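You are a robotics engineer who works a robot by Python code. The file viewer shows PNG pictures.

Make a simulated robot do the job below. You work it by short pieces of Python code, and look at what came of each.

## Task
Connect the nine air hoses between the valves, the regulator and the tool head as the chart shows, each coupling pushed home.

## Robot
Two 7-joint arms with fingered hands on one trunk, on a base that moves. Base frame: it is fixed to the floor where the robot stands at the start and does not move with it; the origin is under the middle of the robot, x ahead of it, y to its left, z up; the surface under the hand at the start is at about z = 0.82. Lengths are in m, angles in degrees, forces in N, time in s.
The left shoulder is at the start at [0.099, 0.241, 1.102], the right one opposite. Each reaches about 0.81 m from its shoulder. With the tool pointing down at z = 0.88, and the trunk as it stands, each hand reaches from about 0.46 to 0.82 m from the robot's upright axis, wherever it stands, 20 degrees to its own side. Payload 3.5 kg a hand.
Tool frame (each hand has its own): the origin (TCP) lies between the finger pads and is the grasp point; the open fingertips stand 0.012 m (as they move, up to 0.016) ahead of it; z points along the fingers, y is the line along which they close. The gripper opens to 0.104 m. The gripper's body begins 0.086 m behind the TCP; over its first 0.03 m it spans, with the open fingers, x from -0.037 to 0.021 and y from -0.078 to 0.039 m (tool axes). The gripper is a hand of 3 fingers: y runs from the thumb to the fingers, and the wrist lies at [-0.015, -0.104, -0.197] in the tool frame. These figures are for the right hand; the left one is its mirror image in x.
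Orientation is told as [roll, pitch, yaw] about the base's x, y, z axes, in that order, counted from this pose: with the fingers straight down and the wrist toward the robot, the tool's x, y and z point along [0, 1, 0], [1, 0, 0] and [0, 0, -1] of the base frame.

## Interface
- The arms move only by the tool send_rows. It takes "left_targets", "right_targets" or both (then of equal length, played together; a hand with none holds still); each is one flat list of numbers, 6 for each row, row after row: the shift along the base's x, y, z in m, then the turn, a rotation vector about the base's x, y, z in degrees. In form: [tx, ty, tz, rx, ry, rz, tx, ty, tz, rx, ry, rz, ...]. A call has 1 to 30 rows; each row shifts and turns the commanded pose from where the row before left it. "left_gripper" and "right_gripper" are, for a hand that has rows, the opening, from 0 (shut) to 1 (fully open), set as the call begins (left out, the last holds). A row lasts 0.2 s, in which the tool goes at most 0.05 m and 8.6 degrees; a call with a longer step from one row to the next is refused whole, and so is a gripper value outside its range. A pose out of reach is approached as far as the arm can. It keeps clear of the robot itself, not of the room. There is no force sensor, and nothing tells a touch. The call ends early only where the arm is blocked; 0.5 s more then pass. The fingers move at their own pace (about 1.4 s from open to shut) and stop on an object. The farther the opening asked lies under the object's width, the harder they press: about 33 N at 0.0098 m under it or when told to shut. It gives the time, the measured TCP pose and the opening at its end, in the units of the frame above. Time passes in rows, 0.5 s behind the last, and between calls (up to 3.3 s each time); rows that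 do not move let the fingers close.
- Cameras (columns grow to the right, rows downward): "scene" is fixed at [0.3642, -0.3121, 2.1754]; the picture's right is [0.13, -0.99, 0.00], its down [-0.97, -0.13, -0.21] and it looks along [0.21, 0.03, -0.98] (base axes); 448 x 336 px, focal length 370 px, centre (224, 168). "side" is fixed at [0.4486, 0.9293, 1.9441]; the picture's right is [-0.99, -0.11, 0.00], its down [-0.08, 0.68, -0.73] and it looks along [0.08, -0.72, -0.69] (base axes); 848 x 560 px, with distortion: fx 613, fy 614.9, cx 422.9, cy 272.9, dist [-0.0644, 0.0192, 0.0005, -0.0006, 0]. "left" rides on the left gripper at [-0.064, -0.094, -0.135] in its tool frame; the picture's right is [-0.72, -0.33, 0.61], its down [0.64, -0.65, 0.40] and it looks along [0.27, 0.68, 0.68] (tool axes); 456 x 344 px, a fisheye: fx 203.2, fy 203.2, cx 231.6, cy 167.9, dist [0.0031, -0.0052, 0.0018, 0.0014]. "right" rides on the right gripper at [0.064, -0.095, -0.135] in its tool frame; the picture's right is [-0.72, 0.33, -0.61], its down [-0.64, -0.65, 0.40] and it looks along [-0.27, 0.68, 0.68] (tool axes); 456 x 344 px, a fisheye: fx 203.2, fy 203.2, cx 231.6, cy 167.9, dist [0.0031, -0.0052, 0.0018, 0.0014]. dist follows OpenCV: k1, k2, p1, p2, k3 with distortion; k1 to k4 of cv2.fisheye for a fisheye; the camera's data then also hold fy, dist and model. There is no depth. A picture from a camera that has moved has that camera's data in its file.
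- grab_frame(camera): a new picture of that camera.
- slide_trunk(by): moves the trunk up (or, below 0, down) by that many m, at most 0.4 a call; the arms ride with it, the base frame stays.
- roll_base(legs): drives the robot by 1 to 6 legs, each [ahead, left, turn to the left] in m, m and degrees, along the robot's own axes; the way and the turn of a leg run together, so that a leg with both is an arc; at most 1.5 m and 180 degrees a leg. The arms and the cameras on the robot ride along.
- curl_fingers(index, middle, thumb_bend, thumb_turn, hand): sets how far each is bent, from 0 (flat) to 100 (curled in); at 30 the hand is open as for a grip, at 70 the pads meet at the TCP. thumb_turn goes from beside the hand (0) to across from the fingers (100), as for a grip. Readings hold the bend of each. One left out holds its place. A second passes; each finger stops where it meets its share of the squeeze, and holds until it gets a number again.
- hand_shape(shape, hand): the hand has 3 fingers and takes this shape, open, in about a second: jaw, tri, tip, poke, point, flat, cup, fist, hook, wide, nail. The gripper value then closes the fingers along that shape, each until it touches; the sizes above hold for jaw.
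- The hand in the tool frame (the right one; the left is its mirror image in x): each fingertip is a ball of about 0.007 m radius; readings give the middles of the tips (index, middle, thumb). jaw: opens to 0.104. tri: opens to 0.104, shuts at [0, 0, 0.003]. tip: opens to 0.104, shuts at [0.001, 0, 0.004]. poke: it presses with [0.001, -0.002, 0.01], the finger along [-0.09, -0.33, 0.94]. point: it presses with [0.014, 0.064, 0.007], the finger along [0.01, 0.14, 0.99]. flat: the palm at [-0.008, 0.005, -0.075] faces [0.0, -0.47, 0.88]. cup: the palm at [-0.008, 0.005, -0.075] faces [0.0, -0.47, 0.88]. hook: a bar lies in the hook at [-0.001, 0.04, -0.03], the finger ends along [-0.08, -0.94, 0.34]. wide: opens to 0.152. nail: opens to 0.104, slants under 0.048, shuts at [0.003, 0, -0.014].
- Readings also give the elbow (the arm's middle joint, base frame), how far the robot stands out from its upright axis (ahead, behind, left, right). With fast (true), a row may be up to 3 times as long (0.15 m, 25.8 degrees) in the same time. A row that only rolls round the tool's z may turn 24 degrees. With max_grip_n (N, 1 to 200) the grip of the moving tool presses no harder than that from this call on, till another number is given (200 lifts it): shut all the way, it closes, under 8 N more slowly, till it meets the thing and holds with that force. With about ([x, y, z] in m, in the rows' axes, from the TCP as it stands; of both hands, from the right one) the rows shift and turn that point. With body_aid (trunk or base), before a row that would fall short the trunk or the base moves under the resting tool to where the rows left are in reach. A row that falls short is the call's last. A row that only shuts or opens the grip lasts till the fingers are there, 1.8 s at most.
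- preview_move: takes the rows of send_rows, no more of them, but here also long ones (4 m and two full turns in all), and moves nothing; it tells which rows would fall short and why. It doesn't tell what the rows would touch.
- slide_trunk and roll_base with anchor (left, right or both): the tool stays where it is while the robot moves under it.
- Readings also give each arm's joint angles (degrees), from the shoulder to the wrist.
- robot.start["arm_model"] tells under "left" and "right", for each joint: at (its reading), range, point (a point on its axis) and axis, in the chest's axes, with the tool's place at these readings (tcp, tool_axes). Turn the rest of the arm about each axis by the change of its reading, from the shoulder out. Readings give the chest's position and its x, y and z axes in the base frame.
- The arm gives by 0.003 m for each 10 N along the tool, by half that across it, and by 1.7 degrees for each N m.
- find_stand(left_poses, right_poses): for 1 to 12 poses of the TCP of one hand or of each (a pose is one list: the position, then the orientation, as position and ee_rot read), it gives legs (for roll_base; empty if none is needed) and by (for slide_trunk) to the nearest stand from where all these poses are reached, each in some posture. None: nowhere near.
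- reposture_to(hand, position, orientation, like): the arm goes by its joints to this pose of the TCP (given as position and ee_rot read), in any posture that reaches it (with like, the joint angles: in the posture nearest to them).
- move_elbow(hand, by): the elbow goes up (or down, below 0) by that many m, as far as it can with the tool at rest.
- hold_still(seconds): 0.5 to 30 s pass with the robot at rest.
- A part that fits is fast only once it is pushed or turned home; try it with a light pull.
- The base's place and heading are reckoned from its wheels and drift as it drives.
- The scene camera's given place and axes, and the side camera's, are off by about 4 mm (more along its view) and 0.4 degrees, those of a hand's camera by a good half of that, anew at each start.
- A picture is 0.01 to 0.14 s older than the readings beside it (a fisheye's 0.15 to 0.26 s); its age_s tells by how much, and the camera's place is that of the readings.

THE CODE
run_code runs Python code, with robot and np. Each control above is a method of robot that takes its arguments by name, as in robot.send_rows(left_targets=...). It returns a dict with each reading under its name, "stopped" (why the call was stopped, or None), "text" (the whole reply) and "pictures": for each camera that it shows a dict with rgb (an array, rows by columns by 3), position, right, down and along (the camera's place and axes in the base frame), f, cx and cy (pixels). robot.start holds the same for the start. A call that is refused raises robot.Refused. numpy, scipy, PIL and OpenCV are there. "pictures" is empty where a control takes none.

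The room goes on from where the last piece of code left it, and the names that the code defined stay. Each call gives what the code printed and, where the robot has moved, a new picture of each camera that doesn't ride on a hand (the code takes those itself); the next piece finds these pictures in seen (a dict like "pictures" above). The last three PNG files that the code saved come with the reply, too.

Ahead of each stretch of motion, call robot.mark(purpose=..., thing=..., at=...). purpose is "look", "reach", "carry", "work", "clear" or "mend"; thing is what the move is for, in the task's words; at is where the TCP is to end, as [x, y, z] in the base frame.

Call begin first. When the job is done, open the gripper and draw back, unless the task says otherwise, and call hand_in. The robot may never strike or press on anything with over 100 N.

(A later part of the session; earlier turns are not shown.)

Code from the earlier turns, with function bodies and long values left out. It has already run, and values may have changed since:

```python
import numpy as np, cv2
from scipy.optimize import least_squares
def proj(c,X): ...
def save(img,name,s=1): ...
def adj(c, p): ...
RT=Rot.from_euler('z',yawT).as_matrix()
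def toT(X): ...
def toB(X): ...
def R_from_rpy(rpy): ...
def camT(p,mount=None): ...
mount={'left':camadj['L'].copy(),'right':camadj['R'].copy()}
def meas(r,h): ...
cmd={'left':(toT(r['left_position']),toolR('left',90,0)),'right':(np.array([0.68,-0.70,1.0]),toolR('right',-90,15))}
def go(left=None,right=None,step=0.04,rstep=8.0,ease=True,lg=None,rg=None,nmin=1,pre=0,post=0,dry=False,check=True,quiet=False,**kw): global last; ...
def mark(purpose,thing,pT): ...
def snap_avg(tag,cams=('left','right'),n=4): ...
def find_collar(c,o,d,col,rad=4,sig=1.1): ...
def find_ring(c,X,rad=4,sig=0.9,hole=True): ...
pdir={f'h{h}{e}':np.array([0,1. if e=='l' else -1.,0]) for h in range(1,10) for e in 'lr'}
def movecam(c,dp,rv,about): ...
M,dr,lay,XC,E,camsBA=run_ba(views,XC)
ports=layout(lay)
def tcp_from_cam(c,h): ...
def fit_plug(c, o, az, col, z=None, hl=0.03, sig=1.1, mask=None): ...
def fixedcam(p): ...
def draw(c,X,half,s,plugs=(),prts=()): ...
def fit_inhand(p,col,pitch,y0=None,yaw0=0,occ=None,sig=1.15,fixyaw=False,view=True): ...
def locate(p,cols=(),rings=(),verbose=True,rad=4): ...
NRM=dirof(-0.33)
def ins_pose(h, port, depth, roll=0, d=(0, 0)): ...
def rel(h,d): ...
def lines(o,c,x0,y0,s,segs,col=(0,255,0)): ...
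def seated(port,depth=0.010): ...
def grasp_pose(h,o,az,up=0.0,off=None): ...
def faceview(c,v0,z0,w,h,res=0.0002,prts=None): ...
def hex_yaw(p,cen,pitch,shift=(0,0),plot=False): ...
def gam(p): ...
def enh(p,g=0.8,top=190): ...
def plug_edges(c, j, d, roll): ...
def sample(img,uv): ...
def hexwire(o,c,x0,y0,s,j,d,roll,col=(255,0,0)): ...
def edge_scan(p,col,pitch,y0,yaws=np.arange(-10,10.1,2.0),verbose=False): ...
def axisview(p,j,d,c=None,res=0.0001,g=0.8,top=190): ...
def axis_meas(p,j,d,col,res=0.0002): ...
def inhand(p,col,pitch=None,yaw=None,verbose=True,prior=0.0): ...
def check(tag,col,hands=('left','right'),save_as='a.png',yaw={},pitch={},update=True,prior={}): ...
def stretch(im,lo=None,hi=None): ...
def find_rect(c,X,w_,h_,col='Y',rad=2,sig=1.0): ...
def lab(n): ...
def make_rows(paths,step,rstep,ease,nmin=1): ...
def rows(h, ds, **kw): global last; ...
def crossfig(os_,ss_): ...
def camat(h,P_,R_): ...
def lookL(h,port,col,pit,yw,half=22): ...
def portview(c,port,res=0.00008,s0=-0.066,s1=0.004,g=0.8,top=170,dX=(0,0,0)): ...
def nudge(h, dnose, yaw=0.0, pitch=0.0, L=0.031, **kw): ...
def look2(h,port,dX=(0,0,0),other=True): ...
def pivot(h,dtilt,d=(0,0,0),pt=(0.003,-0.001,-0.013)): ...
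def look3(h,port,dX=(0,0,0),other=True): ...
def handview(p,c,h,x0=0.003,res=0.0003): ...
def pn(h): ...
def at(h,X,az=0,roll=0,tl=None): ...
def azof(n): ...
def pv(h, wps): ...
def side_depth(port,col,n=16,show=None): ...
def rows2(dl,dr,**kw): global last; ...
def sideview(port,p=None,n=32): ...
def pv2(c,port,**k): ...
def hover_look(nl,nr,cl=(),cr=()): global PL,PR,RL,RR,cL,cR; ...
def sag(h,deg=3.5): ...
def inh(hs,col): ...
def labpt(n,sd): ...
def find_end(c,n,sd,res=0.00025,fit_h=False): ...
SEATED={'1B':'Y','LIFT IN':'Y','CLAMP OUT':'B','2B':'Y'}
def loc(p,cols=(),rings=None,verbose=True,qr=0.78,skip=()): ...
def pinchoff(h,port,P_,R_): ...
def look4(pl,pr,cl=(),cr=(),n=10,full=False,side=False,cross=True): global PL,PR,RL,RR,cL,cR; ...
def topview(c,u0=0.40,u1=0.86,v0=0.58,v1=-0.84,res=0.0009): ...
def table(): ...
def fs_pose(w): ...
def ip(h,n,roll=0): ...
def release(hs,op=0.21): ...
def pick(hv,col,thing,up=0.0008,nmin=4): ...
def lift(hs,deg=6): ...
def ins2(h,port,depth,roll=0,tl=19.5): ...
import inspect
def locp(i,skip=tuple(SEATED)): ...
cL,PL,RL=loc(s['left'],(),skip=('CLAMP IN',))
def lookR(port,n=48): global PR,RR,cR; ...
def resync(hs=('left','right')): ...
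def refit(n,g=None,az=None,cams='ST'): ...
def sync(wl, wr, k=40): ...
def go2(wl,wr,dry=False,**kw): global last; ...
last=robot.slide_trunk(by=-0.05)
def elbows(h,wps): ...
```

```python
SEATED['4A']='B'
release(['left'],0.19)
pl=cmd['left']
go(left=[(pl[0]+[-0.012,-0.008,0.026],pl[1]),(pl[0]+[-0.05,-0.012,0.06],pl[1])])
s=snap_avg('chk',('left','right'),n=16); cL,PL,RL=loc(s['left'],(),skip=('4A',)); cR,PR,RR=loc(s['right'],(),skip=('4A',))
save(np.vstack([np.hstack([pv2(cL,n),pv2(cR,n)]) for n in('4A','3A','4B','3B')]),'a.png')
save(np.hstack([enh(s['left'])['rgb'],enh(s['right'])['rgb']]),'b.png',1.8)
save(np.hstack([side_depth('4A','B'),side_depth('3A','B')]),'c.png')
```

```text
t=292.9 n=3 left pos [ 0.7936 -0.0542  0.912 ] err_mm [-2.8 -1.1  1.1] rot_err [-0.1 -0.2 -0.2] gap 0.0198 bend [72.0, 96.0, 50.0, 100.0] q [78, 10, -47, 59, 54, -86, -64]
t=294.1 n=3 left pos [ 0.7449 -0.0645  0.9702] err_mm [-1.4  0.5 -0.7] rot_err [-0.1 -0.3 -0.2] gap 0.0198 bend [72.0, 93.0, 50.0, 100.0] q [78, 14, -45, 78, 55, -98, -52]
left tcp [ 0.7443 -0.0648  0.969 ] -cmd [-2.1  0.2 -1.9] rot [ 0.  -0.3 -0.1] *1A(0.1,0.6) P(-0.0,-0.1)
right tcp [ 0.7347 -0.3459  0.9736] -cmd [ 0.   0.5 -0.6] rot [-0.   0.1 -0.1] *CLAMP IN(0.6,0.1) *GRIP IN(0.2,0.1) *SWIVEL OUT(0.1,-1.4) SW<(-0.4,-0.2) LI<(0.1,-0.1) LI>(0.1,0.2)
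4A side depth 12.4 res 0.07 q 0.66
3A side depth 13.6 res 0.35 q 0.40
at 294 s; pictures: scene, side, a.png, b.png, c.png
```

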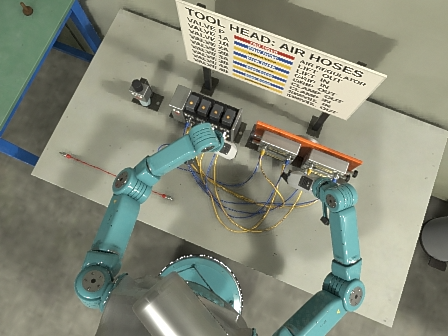

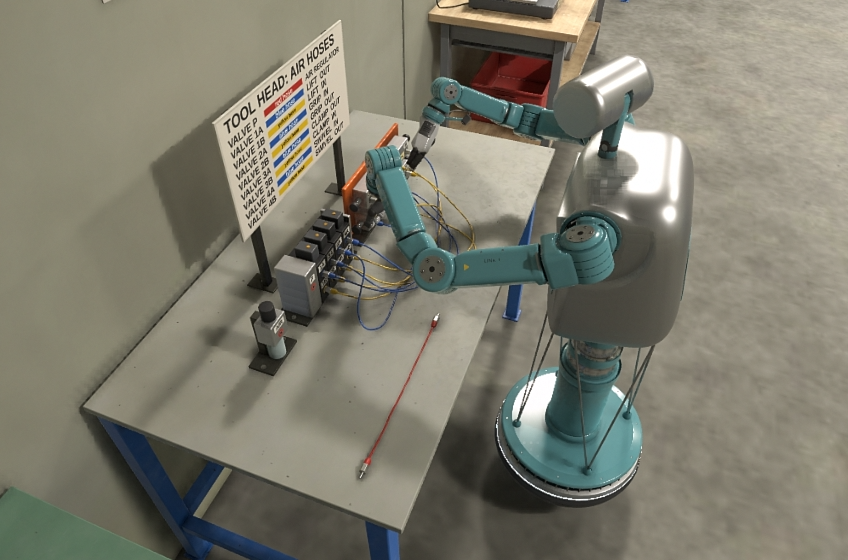

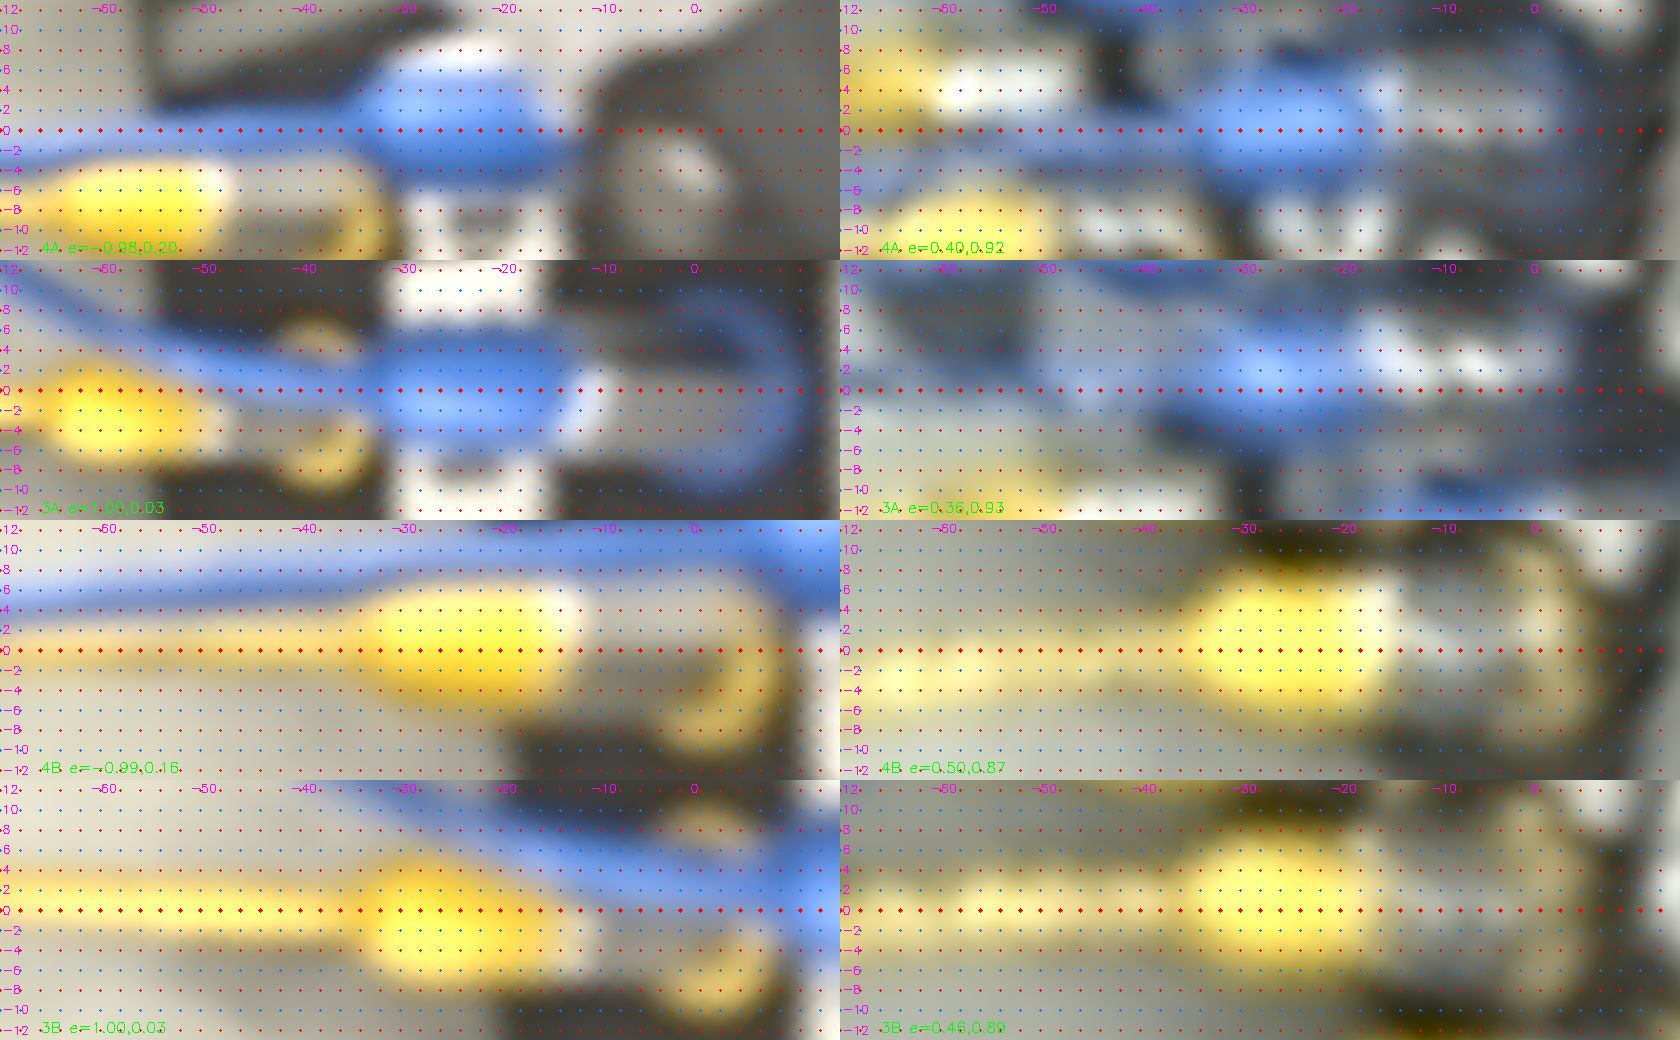

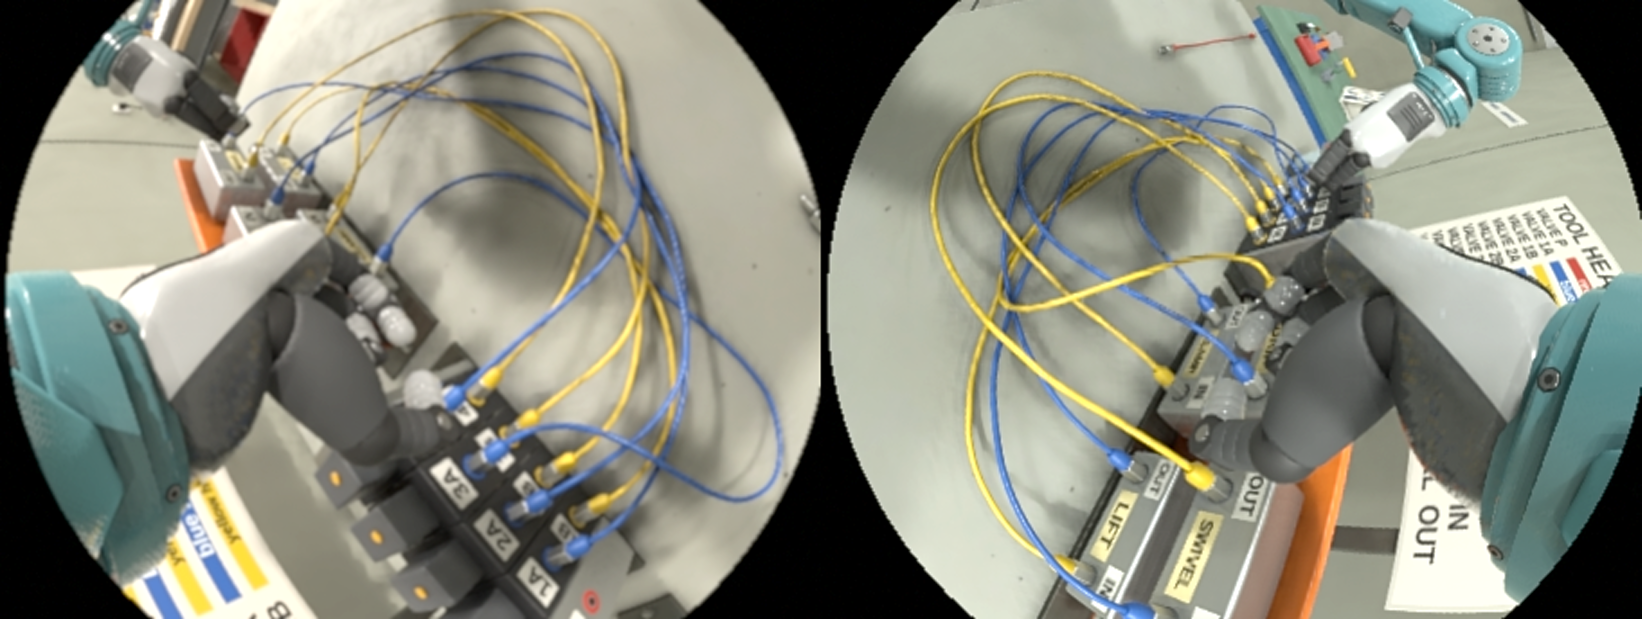

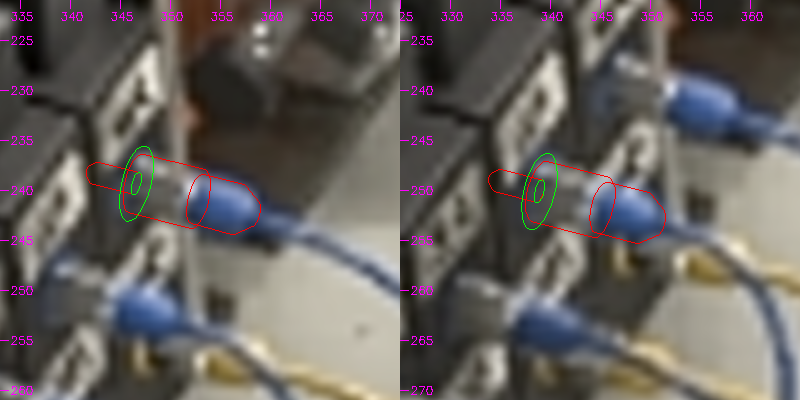

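```python
st=table(); cS=fixedcam(st['side']); cT=fixedcam(st['scene'])
refit('h6l',cams='ST'); refit('h6r',cams='ST')
for sv in (0.36,0.39,0.41):
    sh=np.array([0,-sv,0]); S_=lambda w:(w[0]+sh,w[1])
    pathL=[at('left',(0.66,0.37,0.94),40,-8),grasp_pose('left',XC['h6l'],azof('h6l'),up=0.03),grasp_pose('left',XC['h6l'],azof('h6l')),at('left',(0.55,0.44,0.89),85),at('left',(0.65,0.36,0.94),45),at('left',(0.73,0.29,0.925),8,tl=20),at('left',ports['AIR']+[-0.01,0,0],0,0,tl=20)]
    pathR=[at('right',(0.64,0.05,0.95),-40),grasp_pose('right',XC['h6r'],azof('h6r'),up=0.03),grasp_pose('right',XC['h6r'],azof('h6r')),at('right',(0.55,0.075,0.89),-85),at('right',(0.65,0.10,0.95),-45,-8),at('right',(0.73,0.125,0.94),-8,-20,tl=20),at('right',ports['P']+[-0.01,0,0],0,-22,tl=20)]
    print(sv,pv('left',[S_(w) for w in pathL]).split('\n')[0],'|',pv('right',[S_(w) for w in pathR]).split('\n')[0])
    if sv==0.39: elbows('left',[S_(w) for w in pathL]); elbows('right',[S_(w) for w in pathR])
print(last['robot x, y, heading'],last['stands out'],toT([*last['robot x, y, heading'][:2],0]),RT)
```

```text
h6l [0.5283 0.46   0.8257] [(array([0.5284, 0.4605, 0.8257]), np.float64(90.8), np.float64(0.99)), (array([0.5284, 0.4599, 0.8257]), np.float64(90.7), np.float64(0.99))]
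h6r [0.527  0.0658 0.8257] [(array([0.5275, 0.0656, 0.8257]), np.float64(-89.0), np.float64(0.96)), (array([0.5266, 0.0657, 0.8257]), np.float64(-92.2), np.float64(0.99))]
0.36 every row is in reach | every row is in reach
0.39 every row is in reach | every row is in reach
left [ 55.  28. -38. 116.  37. -98.  -8.] err 0.0000 elbow [0.431 0.193 0.976] wrist [0.568 0.004 1.13 ]
left [  24.   38.  -40.  142.   -3. -113.   37.] err 0.0000 elbow [0.301 0.238 0.916] wrist [0.425 0.016 1.031]
left [  21.   39.  -42.  138.   -6. -107.   39.] err 0.0000 elbow [0.286 0.242 0.914] wrist [0.425 0.016 1.001]
left [  45.   42.  -53.  141.   13. -115.   46.] err 0.0000 elbow [0.369 0.255 0.967] wrist [0.442 0.004 1.067]
left [ 60.  38. -51. 123.  37. -87.  10.] err 0.0000 elbow [0.425 0.235 1.006] wrist [0.538 0.004 1.117]
left [ 70.  25. -53.  87.  67. -68. -41.] err 0.0000 elbow [0.472 0.177 1.027] wrist [ 0.67  -0.004  1.105]
left [ 78.  12. -52.  52.  78. -67. -70.] err 0.0000 elbow [0.504 0.109 1.059] wrist [ 0.757 -0.005  1.093]
right [ 58.  43. -45. 125.  45. -83.   3.] err 0.0000 elbow [ 0.405 -0.605  1.012] wrist [ 0.534 -0.386  1.128]
right [  81.   32. -101.  135.   31. -115.   92.] err 0.0000 elbow [ 0.474 -0.547  1.06 ] wrist [ 0.423 -0.273  1.032]
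right [  79.   31. -105.  132.   26. -111.   93.] err 0.0000 elbow [ 0.469 -0.545  1.047] wrist [ 0.423 -0.273  1.002]
right [  87.   32.  -97.  135.   36. -111.   85.] err 0.0000 elbow [ 0.481 -0.549  1.088] wrist [ 0.443 -0.272  1.068]
right [100.  38. -92. 116.  56. -74.  30.] err 0.0000 elbow [ 0.474 -0.575  1.15 ] wrist [ 0.559 -0.308  1.141]
right [100.  25. -92.  82.  83. -65. -33.] err 0.0000 elbow [ 0.505 -0.512  1.152] wrist [ 0.68  -0.294  1.144]
right [ 96.  10. -89.  48.  90. -65. -63.] err 0.0000 elbow [ 0.519 -0.439  1.132] wrist [ 0.756 -0.291  1.118]
0.41 every row is in reach | every row is in reach
[0.0875, -0.1968, -14.5] [0.623, 0.24, 0.369, 0.475] [ 0.1334 -0.1691  0.    ] [[ 0.969   0.2471  0.    ]
 [-0.2471  0.969  -0.    ]
 [-0.      0.      1.    ]]
at 294 s; pictures: scene, side, c.png
```

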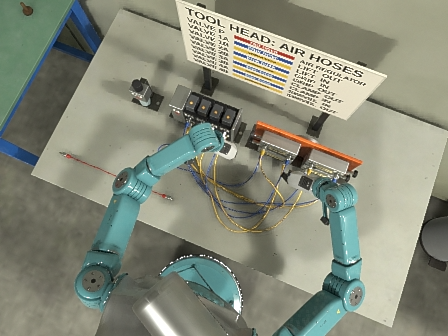

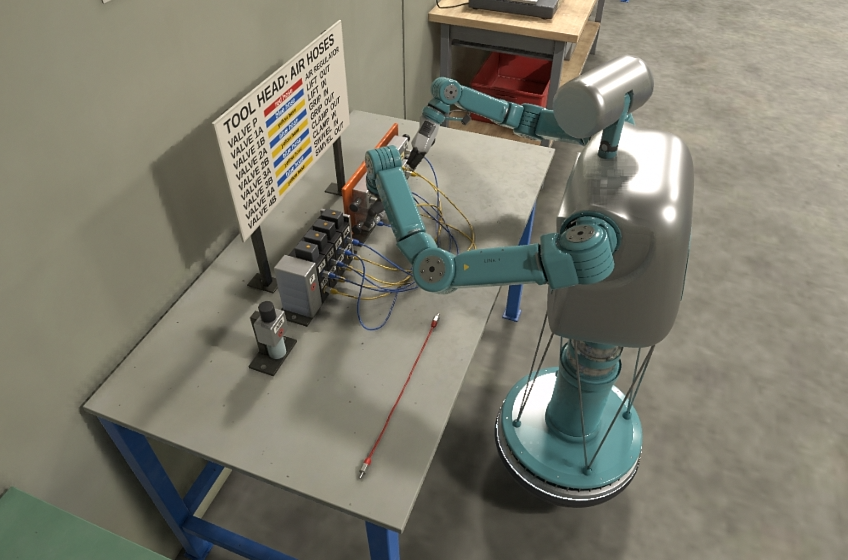

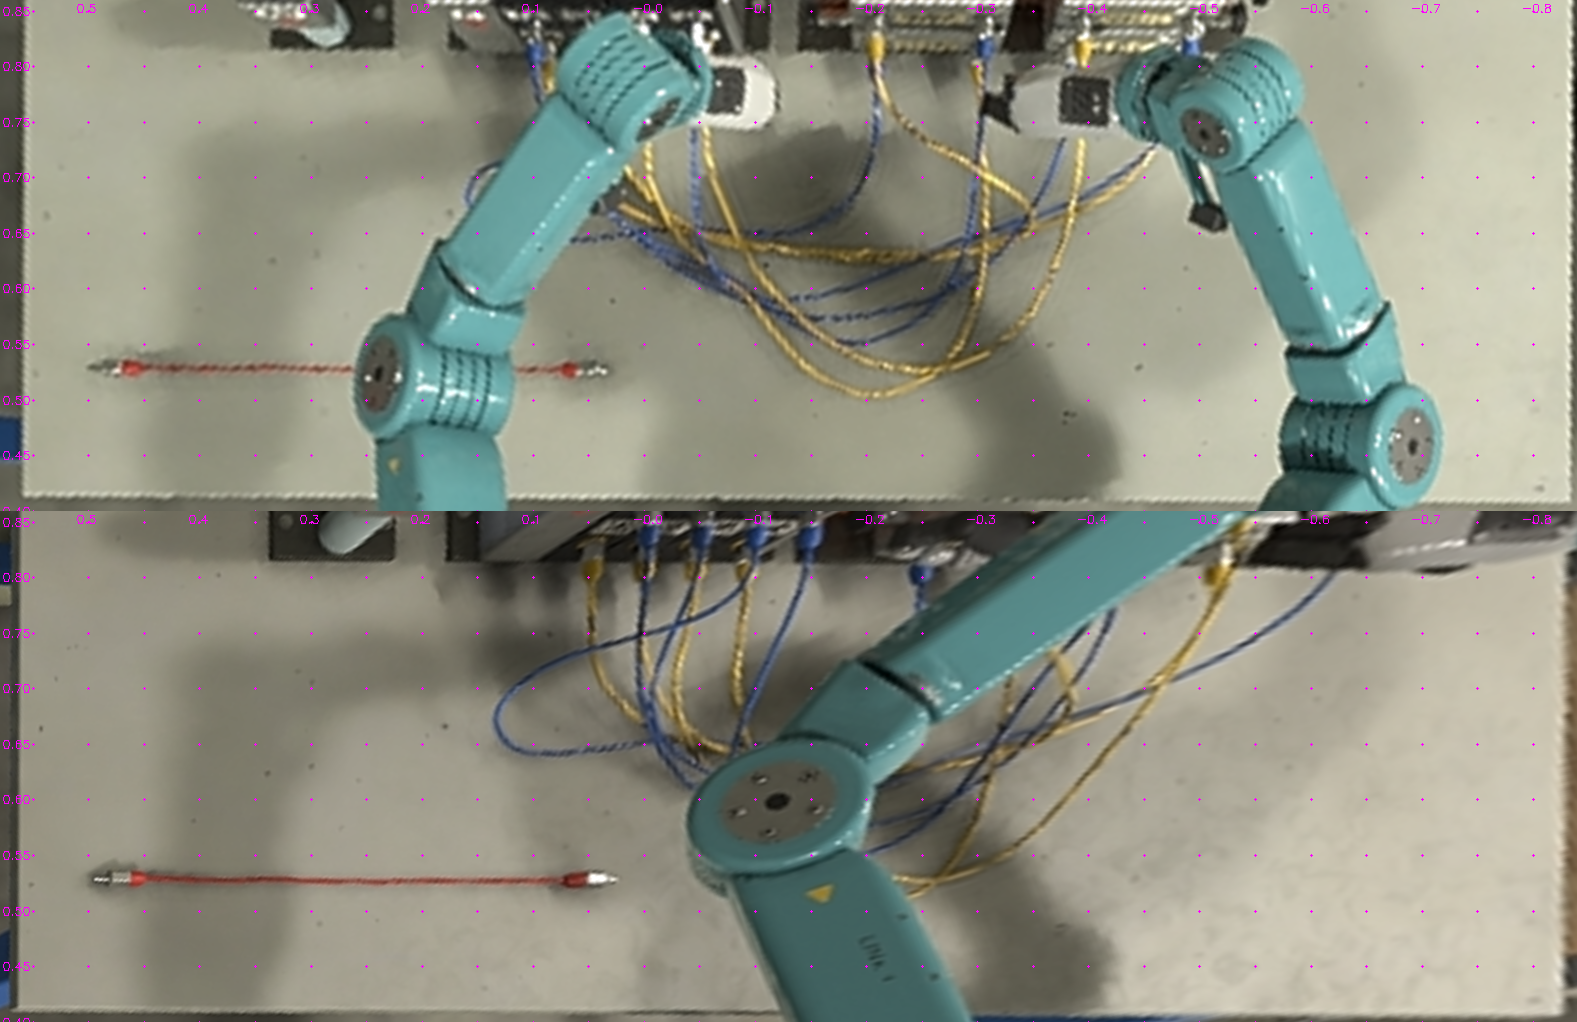

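```python
print(meas.__globals__ is globals(), camT.__globals__ is globals(), toT.__globals__ is globals())
mark('reach','red hose plugs for AIR and P',cmd['left'][0]+[0,0.385,0])
last=robot.roll_base(legs=[[0,0.385,0]])
print(last['stopped'],last['robot x, y, heading'],toT([*last['robot x, y, heading'][:2],0]),last['time_s'])
resync()
s=snap_avg('reg',('left','right'),n=12)
save(np.hstack([enh(s['left'])['rgb'],enh(s['right'])['rgb']]),'b.png',1.8)
cL,PL,RL=loc(s['left'],('h6l','h6r')); cR,PR,RR=loc(s['right'],('h6l','h6r'))
```

```text
True True True
None [0.1834, 0.1716, -14.3] [0.1353 0.2116 0.    ] 296.6
left shift [ -4.5 382.2  -0.6] rot [-0.1 -0.2 -0.2] [77.8, 13.9, -44.8, 78.0, 55.5, -97.8, -52.3]
right shift [ -2.3 381.3   1.3] rot [ 0.   0.1 -0. ] [72.1, 34.9, -41.4, 85.5, 82.2, -81.1, -58.5]
[0.2425, 0.1544, 1.1555] [[0.9545, -0.244, -0.1713], [0.2477, 0.9688, 0.0004], [0.1659, -0.0428, 0.9852]] [-0.25, 0.505] None
left tcp [0.7409 0.3174 0.9686] -cmd [-2.2  0.3 -1.2] rot [ 0.  -0.2 -0.1] 
right tcp [0.7333 0.0344 0.9739] -cmd [-0.2 -0.5 -1.1] rot [-0.   0.1 -0.1] AIR(0.1,0.1)
at 297 s; pictures: scene, side, b.png
```

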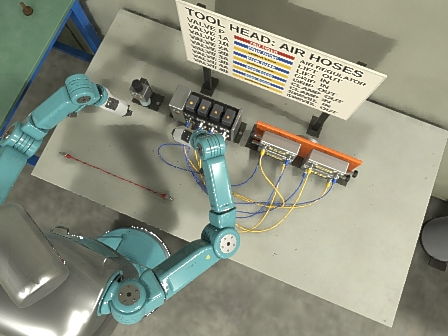

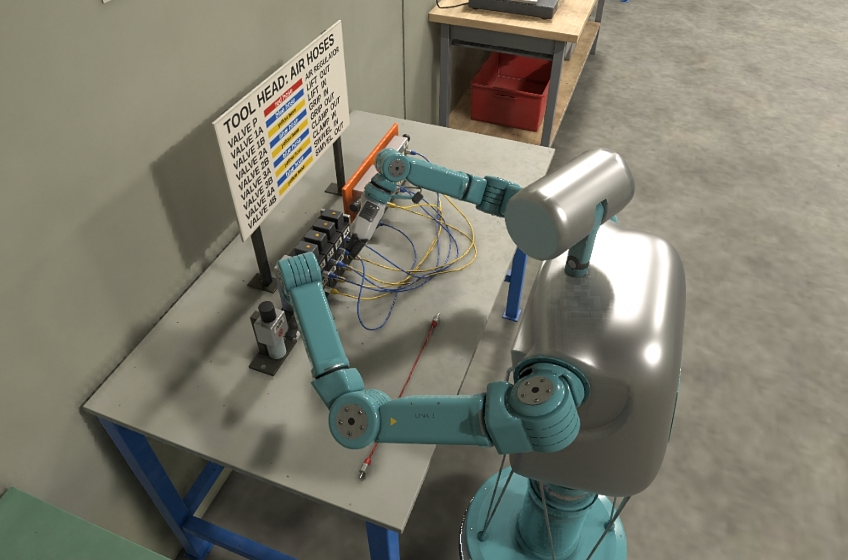

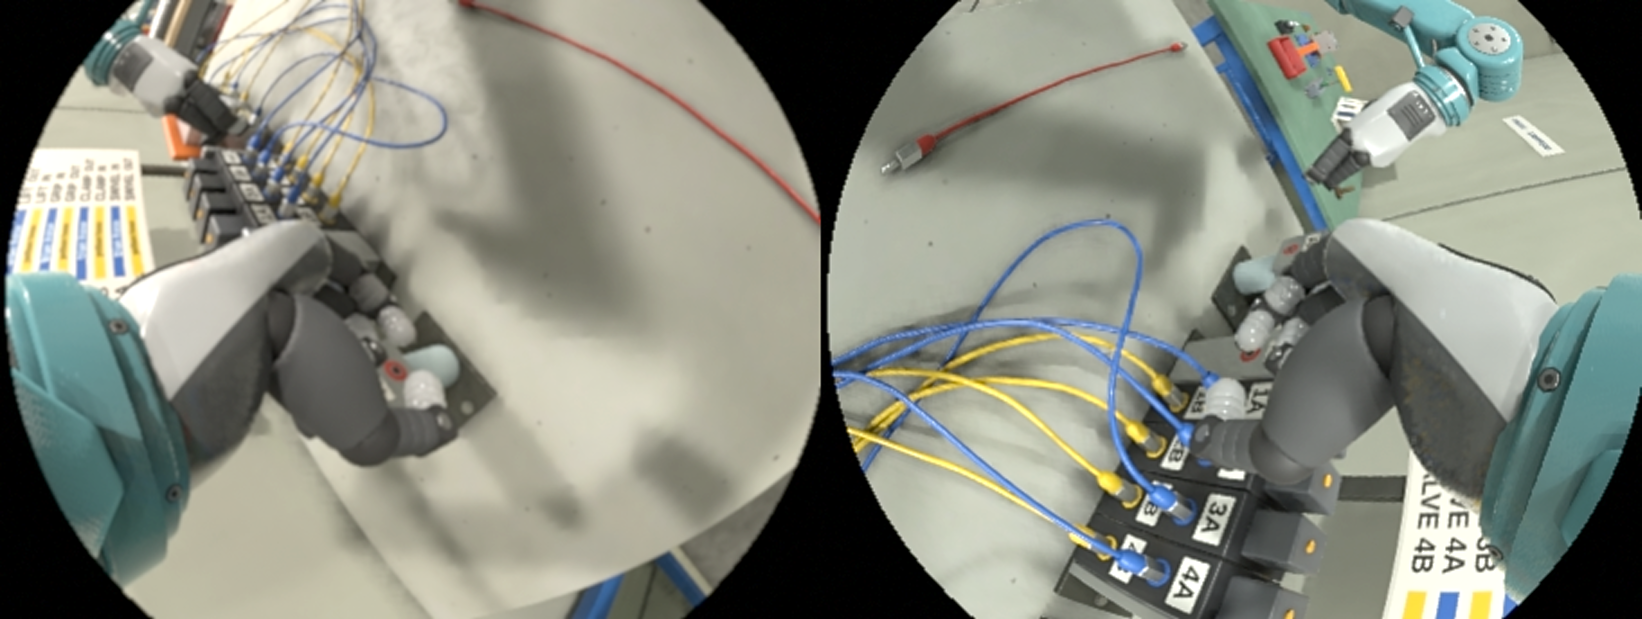

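```python
c0L=camT(s['left'],mount['left']); c0R=camT(s['right'],mount['right'])
ims=[draw(enh(c0L),ports['AIR'],25,9,[],[ports['AIR']]),draw(enh(c0L),ports['1B']-0.02*NRM,25,9,[seated(n,0.0135) for n in('1B','1A','2B','2A')],[]),draw(enh(c0R),ports['AIR'],25,9,[],[ports['AIR']])]
ims2=[draw(enh(c0R),ports['4A']-0.02*NRM,25,9,[seated(n,0.0135) for n in('4A','3A','4B')],[ports['4A'],ports['3A']]),draw(enh(c0R),ports['2B']-0.02*NRM,25,9,[seated(n,0.0135) for n in('1B','2B','3B')],[ports['1B'],ports['2B']]),draw(enh(c0R),XC['h6r'],25,9,[(XC['h6r']+0.007*pdir['h6r'],pdir['h6r'])],[])]
save(np.vstack([np.hstack(ims),np.hstack(ims2)]),'a.png')
```

```text
at 297 s; pictures: a.png
```

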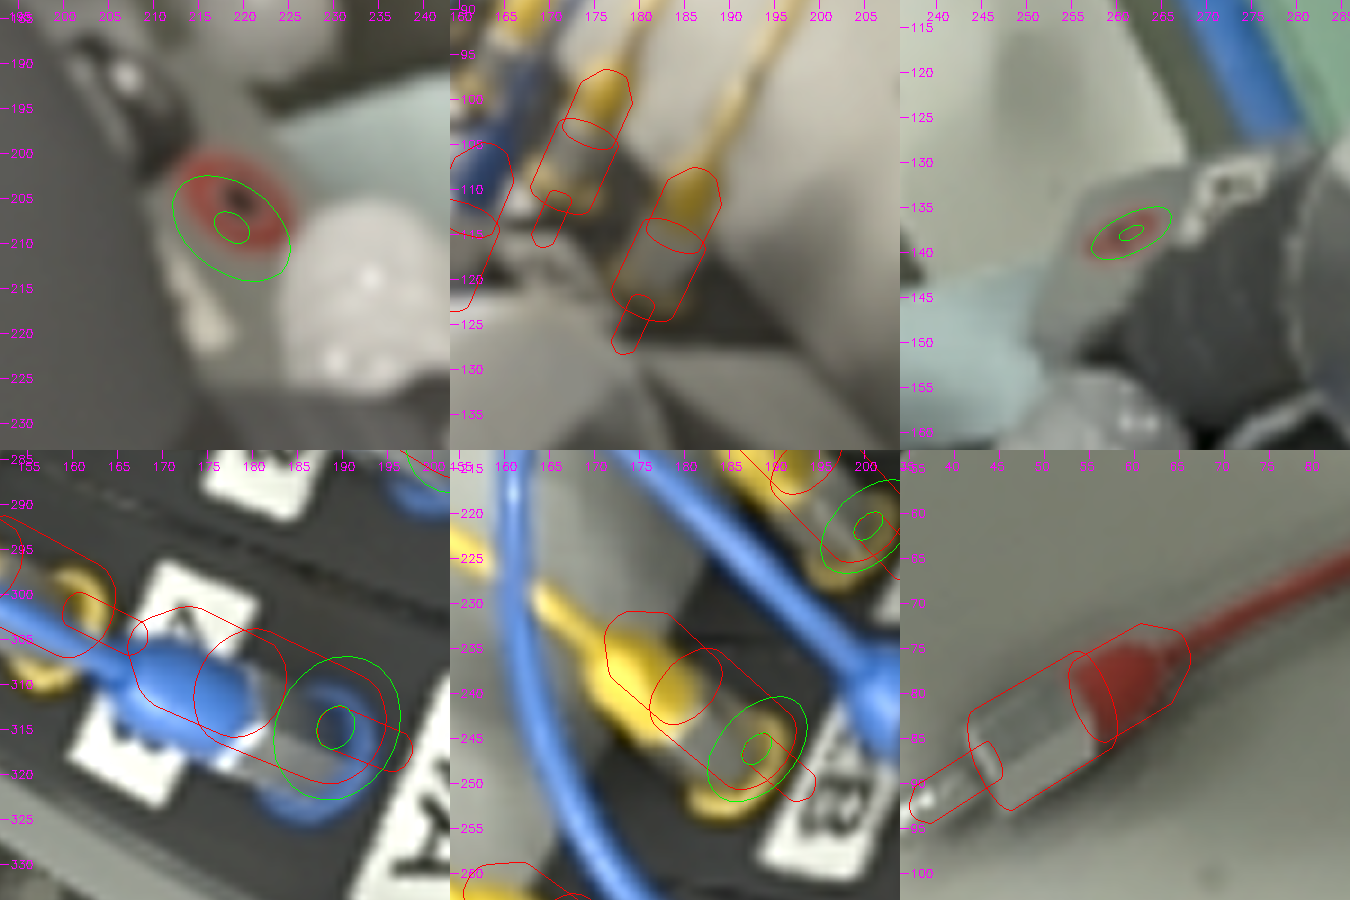

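```python
obs=[]
def addo(h,c0,n,X,o):
    if o is not None: print(h,n,np.round(o[0]-proj(c0,X),1),round(o[1],2)); obs.append((h,n,X,o[0],o[1]))
for h,c0,rg,cs,hs in(('left',c0L,['AIR'],['1B','2B'],[]),('right',c0R,['AIR'],['4A','3A','3B','2B','1B'],['h6r','h6l'])):
    for n in rg: addo(h,c0,n,ports[n],find_ring(c0,ports[n],rad=6))
    for n in cs:
        j=ports[n]-0.0175*NRM; addo(h,c0,'*'+n,j-0.007*NRM,find_collar(c0,j,NRM,SEATED[n],rad=6))
    for n in hs: addo(h,c0,n,XC[n],find_collar(c0,XC[n]+0.007*pdir[n],pdir[n],'R',rad=6))
ob=[o for o in obs if o[4]>0.6]
C0=np.array([0.135,0.212,0.9]); cams0={'left':c0L,'right':c0R}
def cam_(x,h):
    k=3 if h=='left' else 9
    c=movecam(cams0[h],np.array([x[0],x[1],0]),np.array([0,0,x[2]]),C0); P1,_=tcp_from_cam(c,h)
    return movecam(c,x[k:k+3],x[k+3:k+6],P1)
def f(x):
    r=[x[:2]/0.01,[x[2]/0.01],x[3:6]/0.001,x[6:9]/0.0025,x[9:12]/0.001,x[12:15]/0.0025]
    r+=[(proj(cam_(x,h),X)-u)/(0.25 if n=='AIR' else 0.6) for h,n,X,u,q in ob]
    return np.concatenate(r)
sol=least_squares(f,np.zeros(15),loss='soft_l1',f_scale=2,x_scale=0.001); x=sol.x
print('base',x[:2]*1000,np.degrees(x[2]),'L',(x[3:6]*1000).round(1),np.degrees(x[6:9]).round(2),'R',(x[9:12]*1000).round(1),np.degrees(x[12:15]).round(2))
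for h,n,X,u,q in ob: print(h,n,np.round(proj(cam_(x,h),X)-u,1))
print(np.sqrt(np.diag(np.linalg.inv(sol.jac.T@sol.jac)))[:3]*[1000,1000,57.3])
```

```text
left AIR [-2.8 -5. ] 0.37
left *1B [ 0.6 -2.4] 0.38
left *2B [ 0.7 -2.1] 0.23
right AIR [-0.8  0.1] 0.89
right *4A [-3.4  3. ] 0.73
right *3A [-2.4  2.5] 0.8
right *3B [-2.9  2.1] 0.7
right *2B [-2.7  2.2] 0.49
right *1B [-2.8  1.6] 0.59
right h6r [-2.8  1. ] 0.95
right h6l [-1.2 -0.6] 0.45
base [2.1171 4.3619] -0.012350221741315396 L [ 0. -0.  0.] [ 0.  0. -0.] R [0.  0.  0.2] [-0.05  0.06 -0.01]
right AIR [-0.   0.1]
right *4A [ 0.4 -0.2]
right *3A [-0.3  0.1]
right *3B [ 0.4 -0.1]
right h6r [-0.5 -0.5]
[1.2026 2.2558 0.1842]
at 297 s; pictures: none, as the robot has not moved
```

```python
DT=np.array([0.0021,0.0044,0.0])
def meas(r,h): return toT(r[h+'_position'])+DT,RT.T@R_from_rpy(r[h+'_ee_rot'])
def camT(p,mount=None):
    c=dict(p)
    for k in('position','right','down','along'): c[k]=toT(p[k])
    c['position']=c['position']+DT
    if mount is not None: c=adj(c,mount)
    return c
def mark(purpose,thing,pT): robot.mark(purpose=purpose,thing=thing,at=[round(float(x),4) for x in toB(np.asarray(pT)-DT)])
for h in cmd: cmd[h]=(cmd[h][0]+DT,cmd[h][1])
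cL,PL,RL=loc(s['left'],('h6l','h6r')); cR,PR,RR=loc(s['right'],('h6l','h6r'))
ims=[draw(enh(cL),ports['AIR'],25,9,[],[ports['AIR']]),draw(enh(cL),ports['1B']-0.02*NRM,25,9,[seated(n,0.0135) for n in('1B','1A','2B','2A')],[]),draw(enh(cR),ports['4A']-0.02*NRM,25,9,[seated(n,0.0135) for n in('4A','3A','4B')],[ports['4A'],ports['3A']])]
save(np.hstack(ims),'a.png')
gl=grasp_pose('left',XC['h6l'],azof('h6l'),up=0.03); gr=grasp_pose('right',XC['h6r'],azof('h6r'),up=0.03)
wl=[at('left',(0.665,0.37,0.955),35,-10,tl=21),at('left',(0.575,0.435,0.90),72,-2),gl]
wr=[at('right',(0.655,0.05,0.965),-32,tl=21),at('right',(0.565,0.062,0.905),-72),gr]
go2(wl,wr,dry=True)
```

```text
left tcp [0.743  0.3218 0.9686] -cmd [-2.2  0.3 -1.2] rot [ 0.  -0.2 -0.1] 
right tcp [0.735  0.0381 0.9731] -cmd [-0.6 -1.2 -1.9] rot [-0.1  0.1 -0.2] h6r(-0.3,-0.5) AIR(-0.1,0.2)
16 rows every row is in reach | max [(np.float64(0.026), np.float64(6.7)), (np.float64(0.023), np.float64(6.7))]
every row is in reach
left fingertips at the last pose, as now bent (base frame): [[0.639, 0.31, 0.855], [0.617, 0.311, 0.891], [0.604, 0.317, 0.857]]
right fingertips at the last pose, as now bent (base frame): [[0.539, -0.076, 0.855], [0.519, -0.068, 0.891], [0.504, -0.067, 0.857]]
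span [0.283 0.287 0.295 0.304 0.313 0.322 0.332 0.341 0.351 0.362 0.372 0.382 0.392 0.401 0.408 0.412 0.414]
at 297 s; pictures: scene, side, a.png
```

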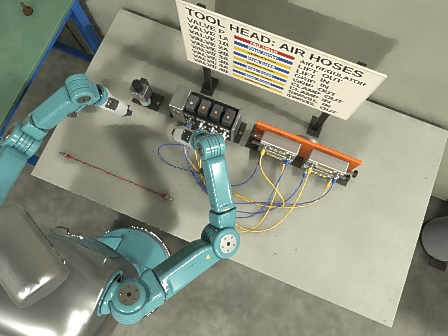

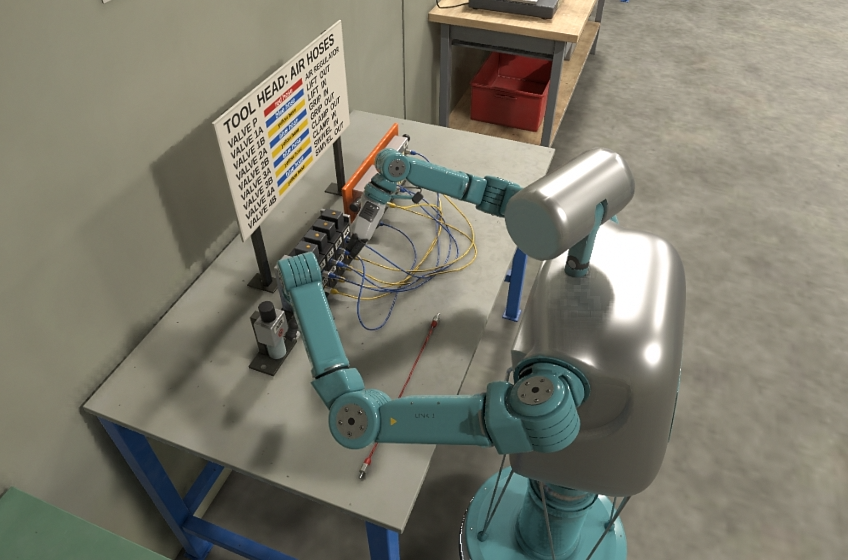

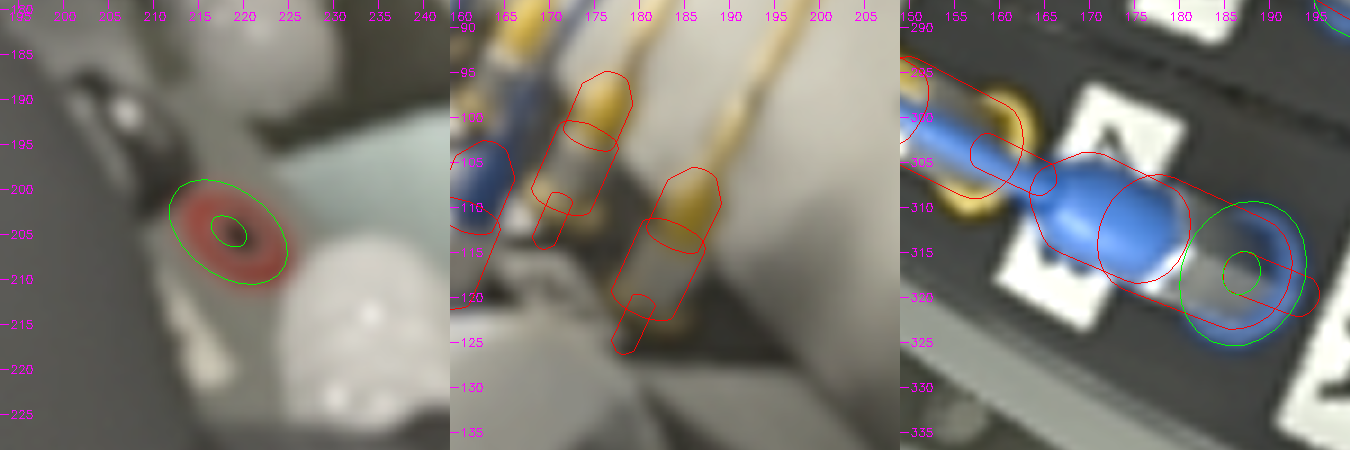

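```python
mark('reach','red hose plugs for AIR and P',gl[0])
go2(wl,wr,left_gripper=0.22,right_gripper=0.22)
print(last['left_elbow'],last['right_elbow'])
hv=hover_look('h6l','h6r',(),())
```

```text
16 rows every row is in reach | max [(np.float64(0.026), np.float64(6.7)), (np.float64(0.023), np.float64(6.7))]
t=301.0 n=16 left pos [0.5281 0.4707 0.8424] err_mm [-0.2  0.7 -1.2] rot_err [ 0.2  0.  -0.3] gap 0.0228 bend [71.0, 93.0, 50.0, 100.0] q [24, 39, -40, 142, -2, -112, 37]
t=301.0 n=16 right pos [0.5239 0.056  0.8422] err_mm [-3.  -0.  -1.3] rot_err [-0.1 -0.1 -0.1] gap 0.022 bend [72.0, 93.0, 50.0, 100.0] q [81, 31, -101, 135, 31, -115, 93]
[0.4407, 0.5331, 0.915] [0.4176, -0.2726, 1.0548]
left tcp [0.5279 0.4706 0.8413] -cmd [-0.4  0.6 -2.3] rot [ 0.2  0.1 -0.3] 
right tcp [0.5246 0.0561 0.8412] -cmd [-2.3  0.1 -2.2] rot [-0.  -0.1 -0.1] 
h6l [0.5297 0.4649 0.8257] moved [1.3 4.7 0. ] az 87.1 q 0.94
h6r [0.527  0.0701 0.8257] moved [-0.1  4.5  0. ] az -87.8 q 0.94
at 301 s; pictures: scene, side, b.png, a.png
```

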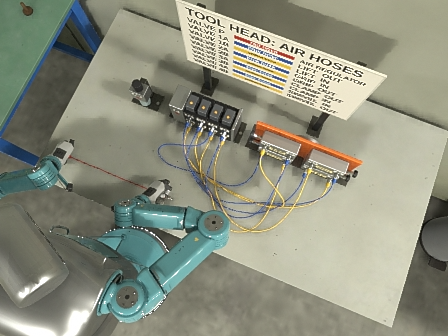

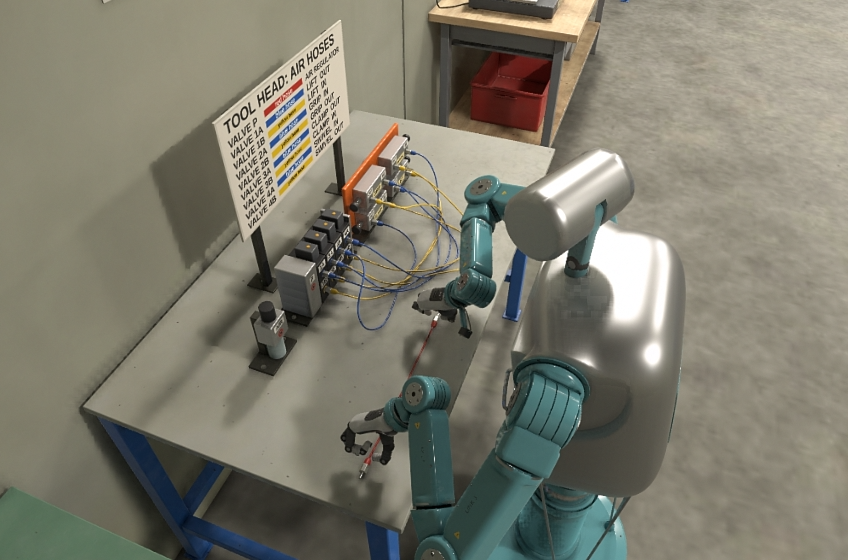

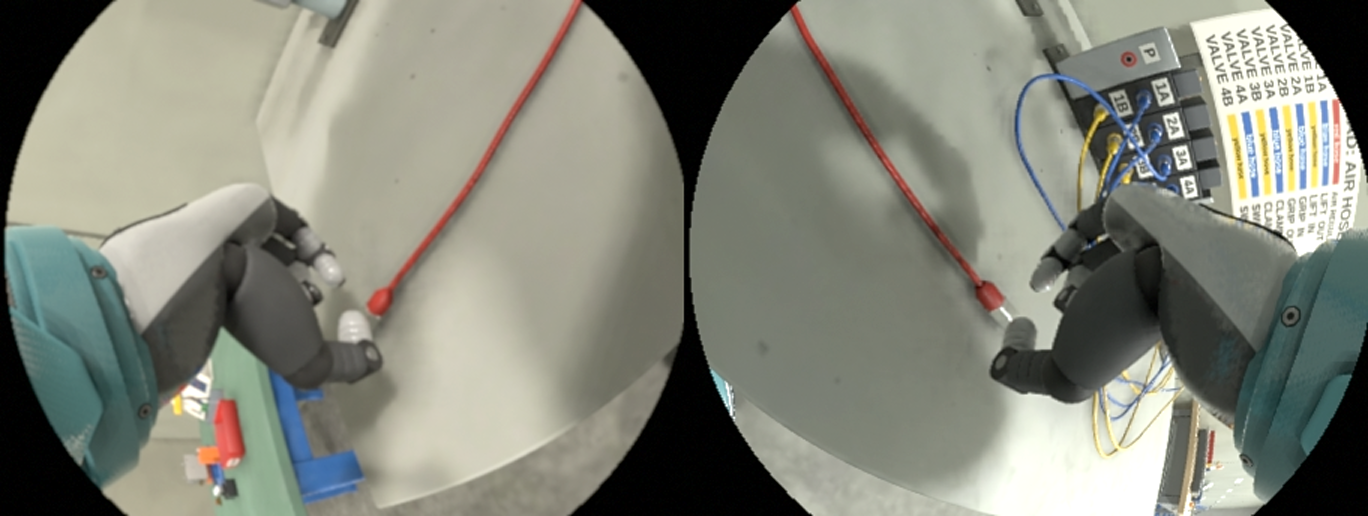

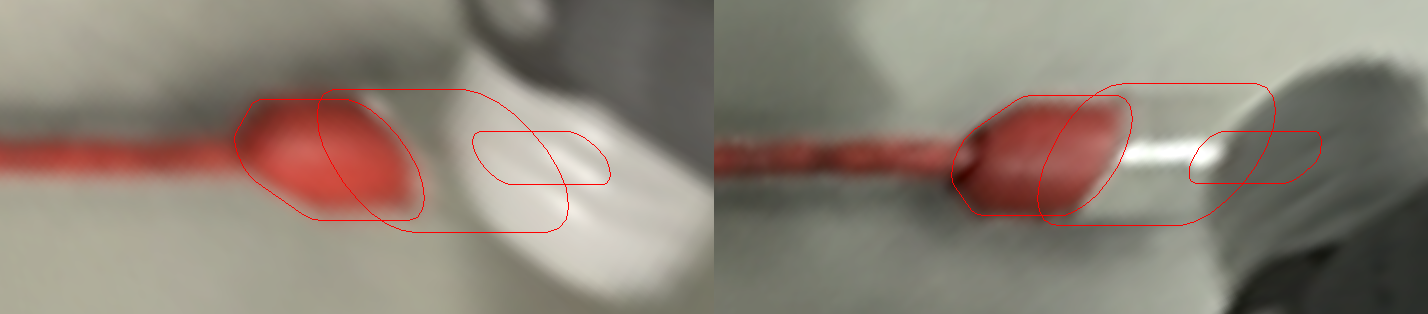

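```python
print(last['robot x, y, heading'],last['chest position'])
sH=snap_avg('reg',('left','right'),n=12)
c1=camT(sH['right'],mount['right']); c2=camT(sH['left'],mount['left'])
o=find_ring(c1,ports['P'],rad=7); print(o, proj(c1,ports['P']))
save(np.hstack([draw(enh(c1),ports['P'],25,9,[seated('1A',0.0135)],[ports['P'],ports['1A']]),draw(enh(c1),ports['1B']-0.02*NRM,25,9,[seated(n,0.0135) for n in('1B','2B')],[ports['1B'],ports['2B']]),draw(enh(c1),ports['3A'],25,9,[seated(n,0.0135) for n in('2A','3A')],[ports['2A'],ports['3A']])]),'a.png')
p=snap_avg('side',('side',),n=12)['side']; cS=fixedcam(p)
print(fit_plug(cS,XC['h6l'],90,'R'),fit_plug(cS,XC['h6r'],-90,'R'))
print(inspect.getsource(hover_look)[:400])
```

```text
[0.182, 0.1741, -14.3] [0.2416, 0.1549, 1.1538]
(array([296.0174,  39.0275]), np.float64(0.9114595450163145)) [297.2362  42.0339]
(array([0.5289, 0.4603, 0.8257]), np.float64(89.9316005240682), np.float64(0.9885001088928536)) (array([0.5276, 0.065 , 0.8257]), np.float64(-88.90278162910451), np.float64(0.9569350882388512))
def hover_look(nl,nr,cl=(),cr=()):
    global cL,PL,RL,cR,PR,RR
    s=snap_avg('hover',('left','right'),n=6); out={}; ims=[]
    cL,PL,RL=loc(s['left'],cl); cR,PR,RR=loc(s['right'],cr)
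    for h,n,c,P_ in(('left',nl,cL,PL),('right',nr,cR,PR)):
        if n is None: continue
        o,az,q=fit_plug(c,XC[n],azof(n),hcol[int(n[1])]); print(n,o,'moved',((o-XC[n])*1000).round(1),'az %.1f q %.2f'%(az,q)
at 301 s; pictures: a.png
```

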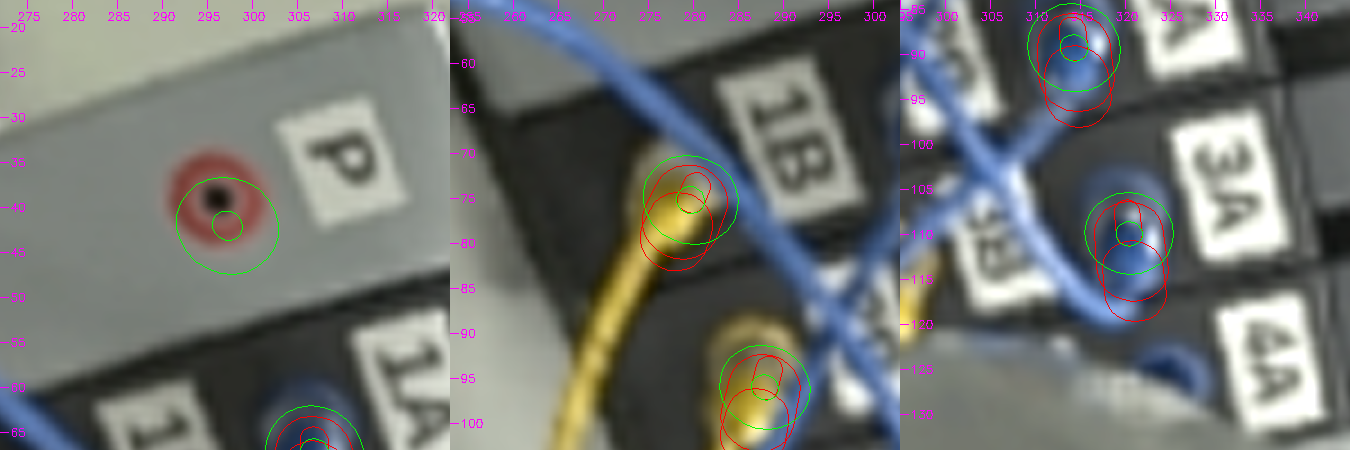

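```python
cams0={'left':c2,'right':c1}; obs=[]
addo('right',c1,'AIR',ports['P'],find_ring(c1,ports['P'],rad=7))
addo('right',c1,'h6r',XC['h6r'],find_collar(c1,XC['h6r']+0.007*pdir['h6r'],pdir['h6r'],'R',rad=7))
addo('left',c2,'h6l',XC['h6l'],find_collar(c2,XC['h6l']+0.007*pdir['h6l'],pdir['h6l'],'R',rad=7))
ob=[o for o in obs if o[4]>0.6]
sol=least_squares(f,np.zeros(15),loss='soft_l1',f_scale=2,x_scale=0.001); x=sol.x
print('base',x[:2]*1000,np.degrees(x[2]),'L',(x[3:6]*1000).round(1),np.degrees(x[6:9]).round(2),'R',(x[9:12]*1000).round(1),np.degrees(x[12:15]).round(2))
for h,n,X,u,q in ob: print(h,n,np.round(proj(cam_(x,h),X)-u,1))
for X in ([0.53,0.27,0],[0.78,0.2,0]): print(X,(DT+np.r_[x[:2],0]+np.cross([0,0,x[2]],np.array(X)-C0))*1000)
```

```text
right AIR [-1.2 -3. ] 0.91
right h6r [-2.6 -3.9] 0.95
left h6l [-2.3  2.5] 0.89
base [-0.6252 -3.328 ] -0.14706071165181012 L [-0.3  0.3 -0. ] [ 0.  0. -0.] R [ 0.3 -0.3  0. ] [ 0.01  0.01 -0.06]
right AIR [0.  0.1]
right h6r [ 0.1 -0.1]
left h6l [0.  0.1]
[0.53, 0.27, 0] [1.6236 0.0581 0.    ]
[0.78, 0.2, 0] [ 1.444  -0.5835  0.    ]
at 301 s; pictures: none, as the robot has not moved
```

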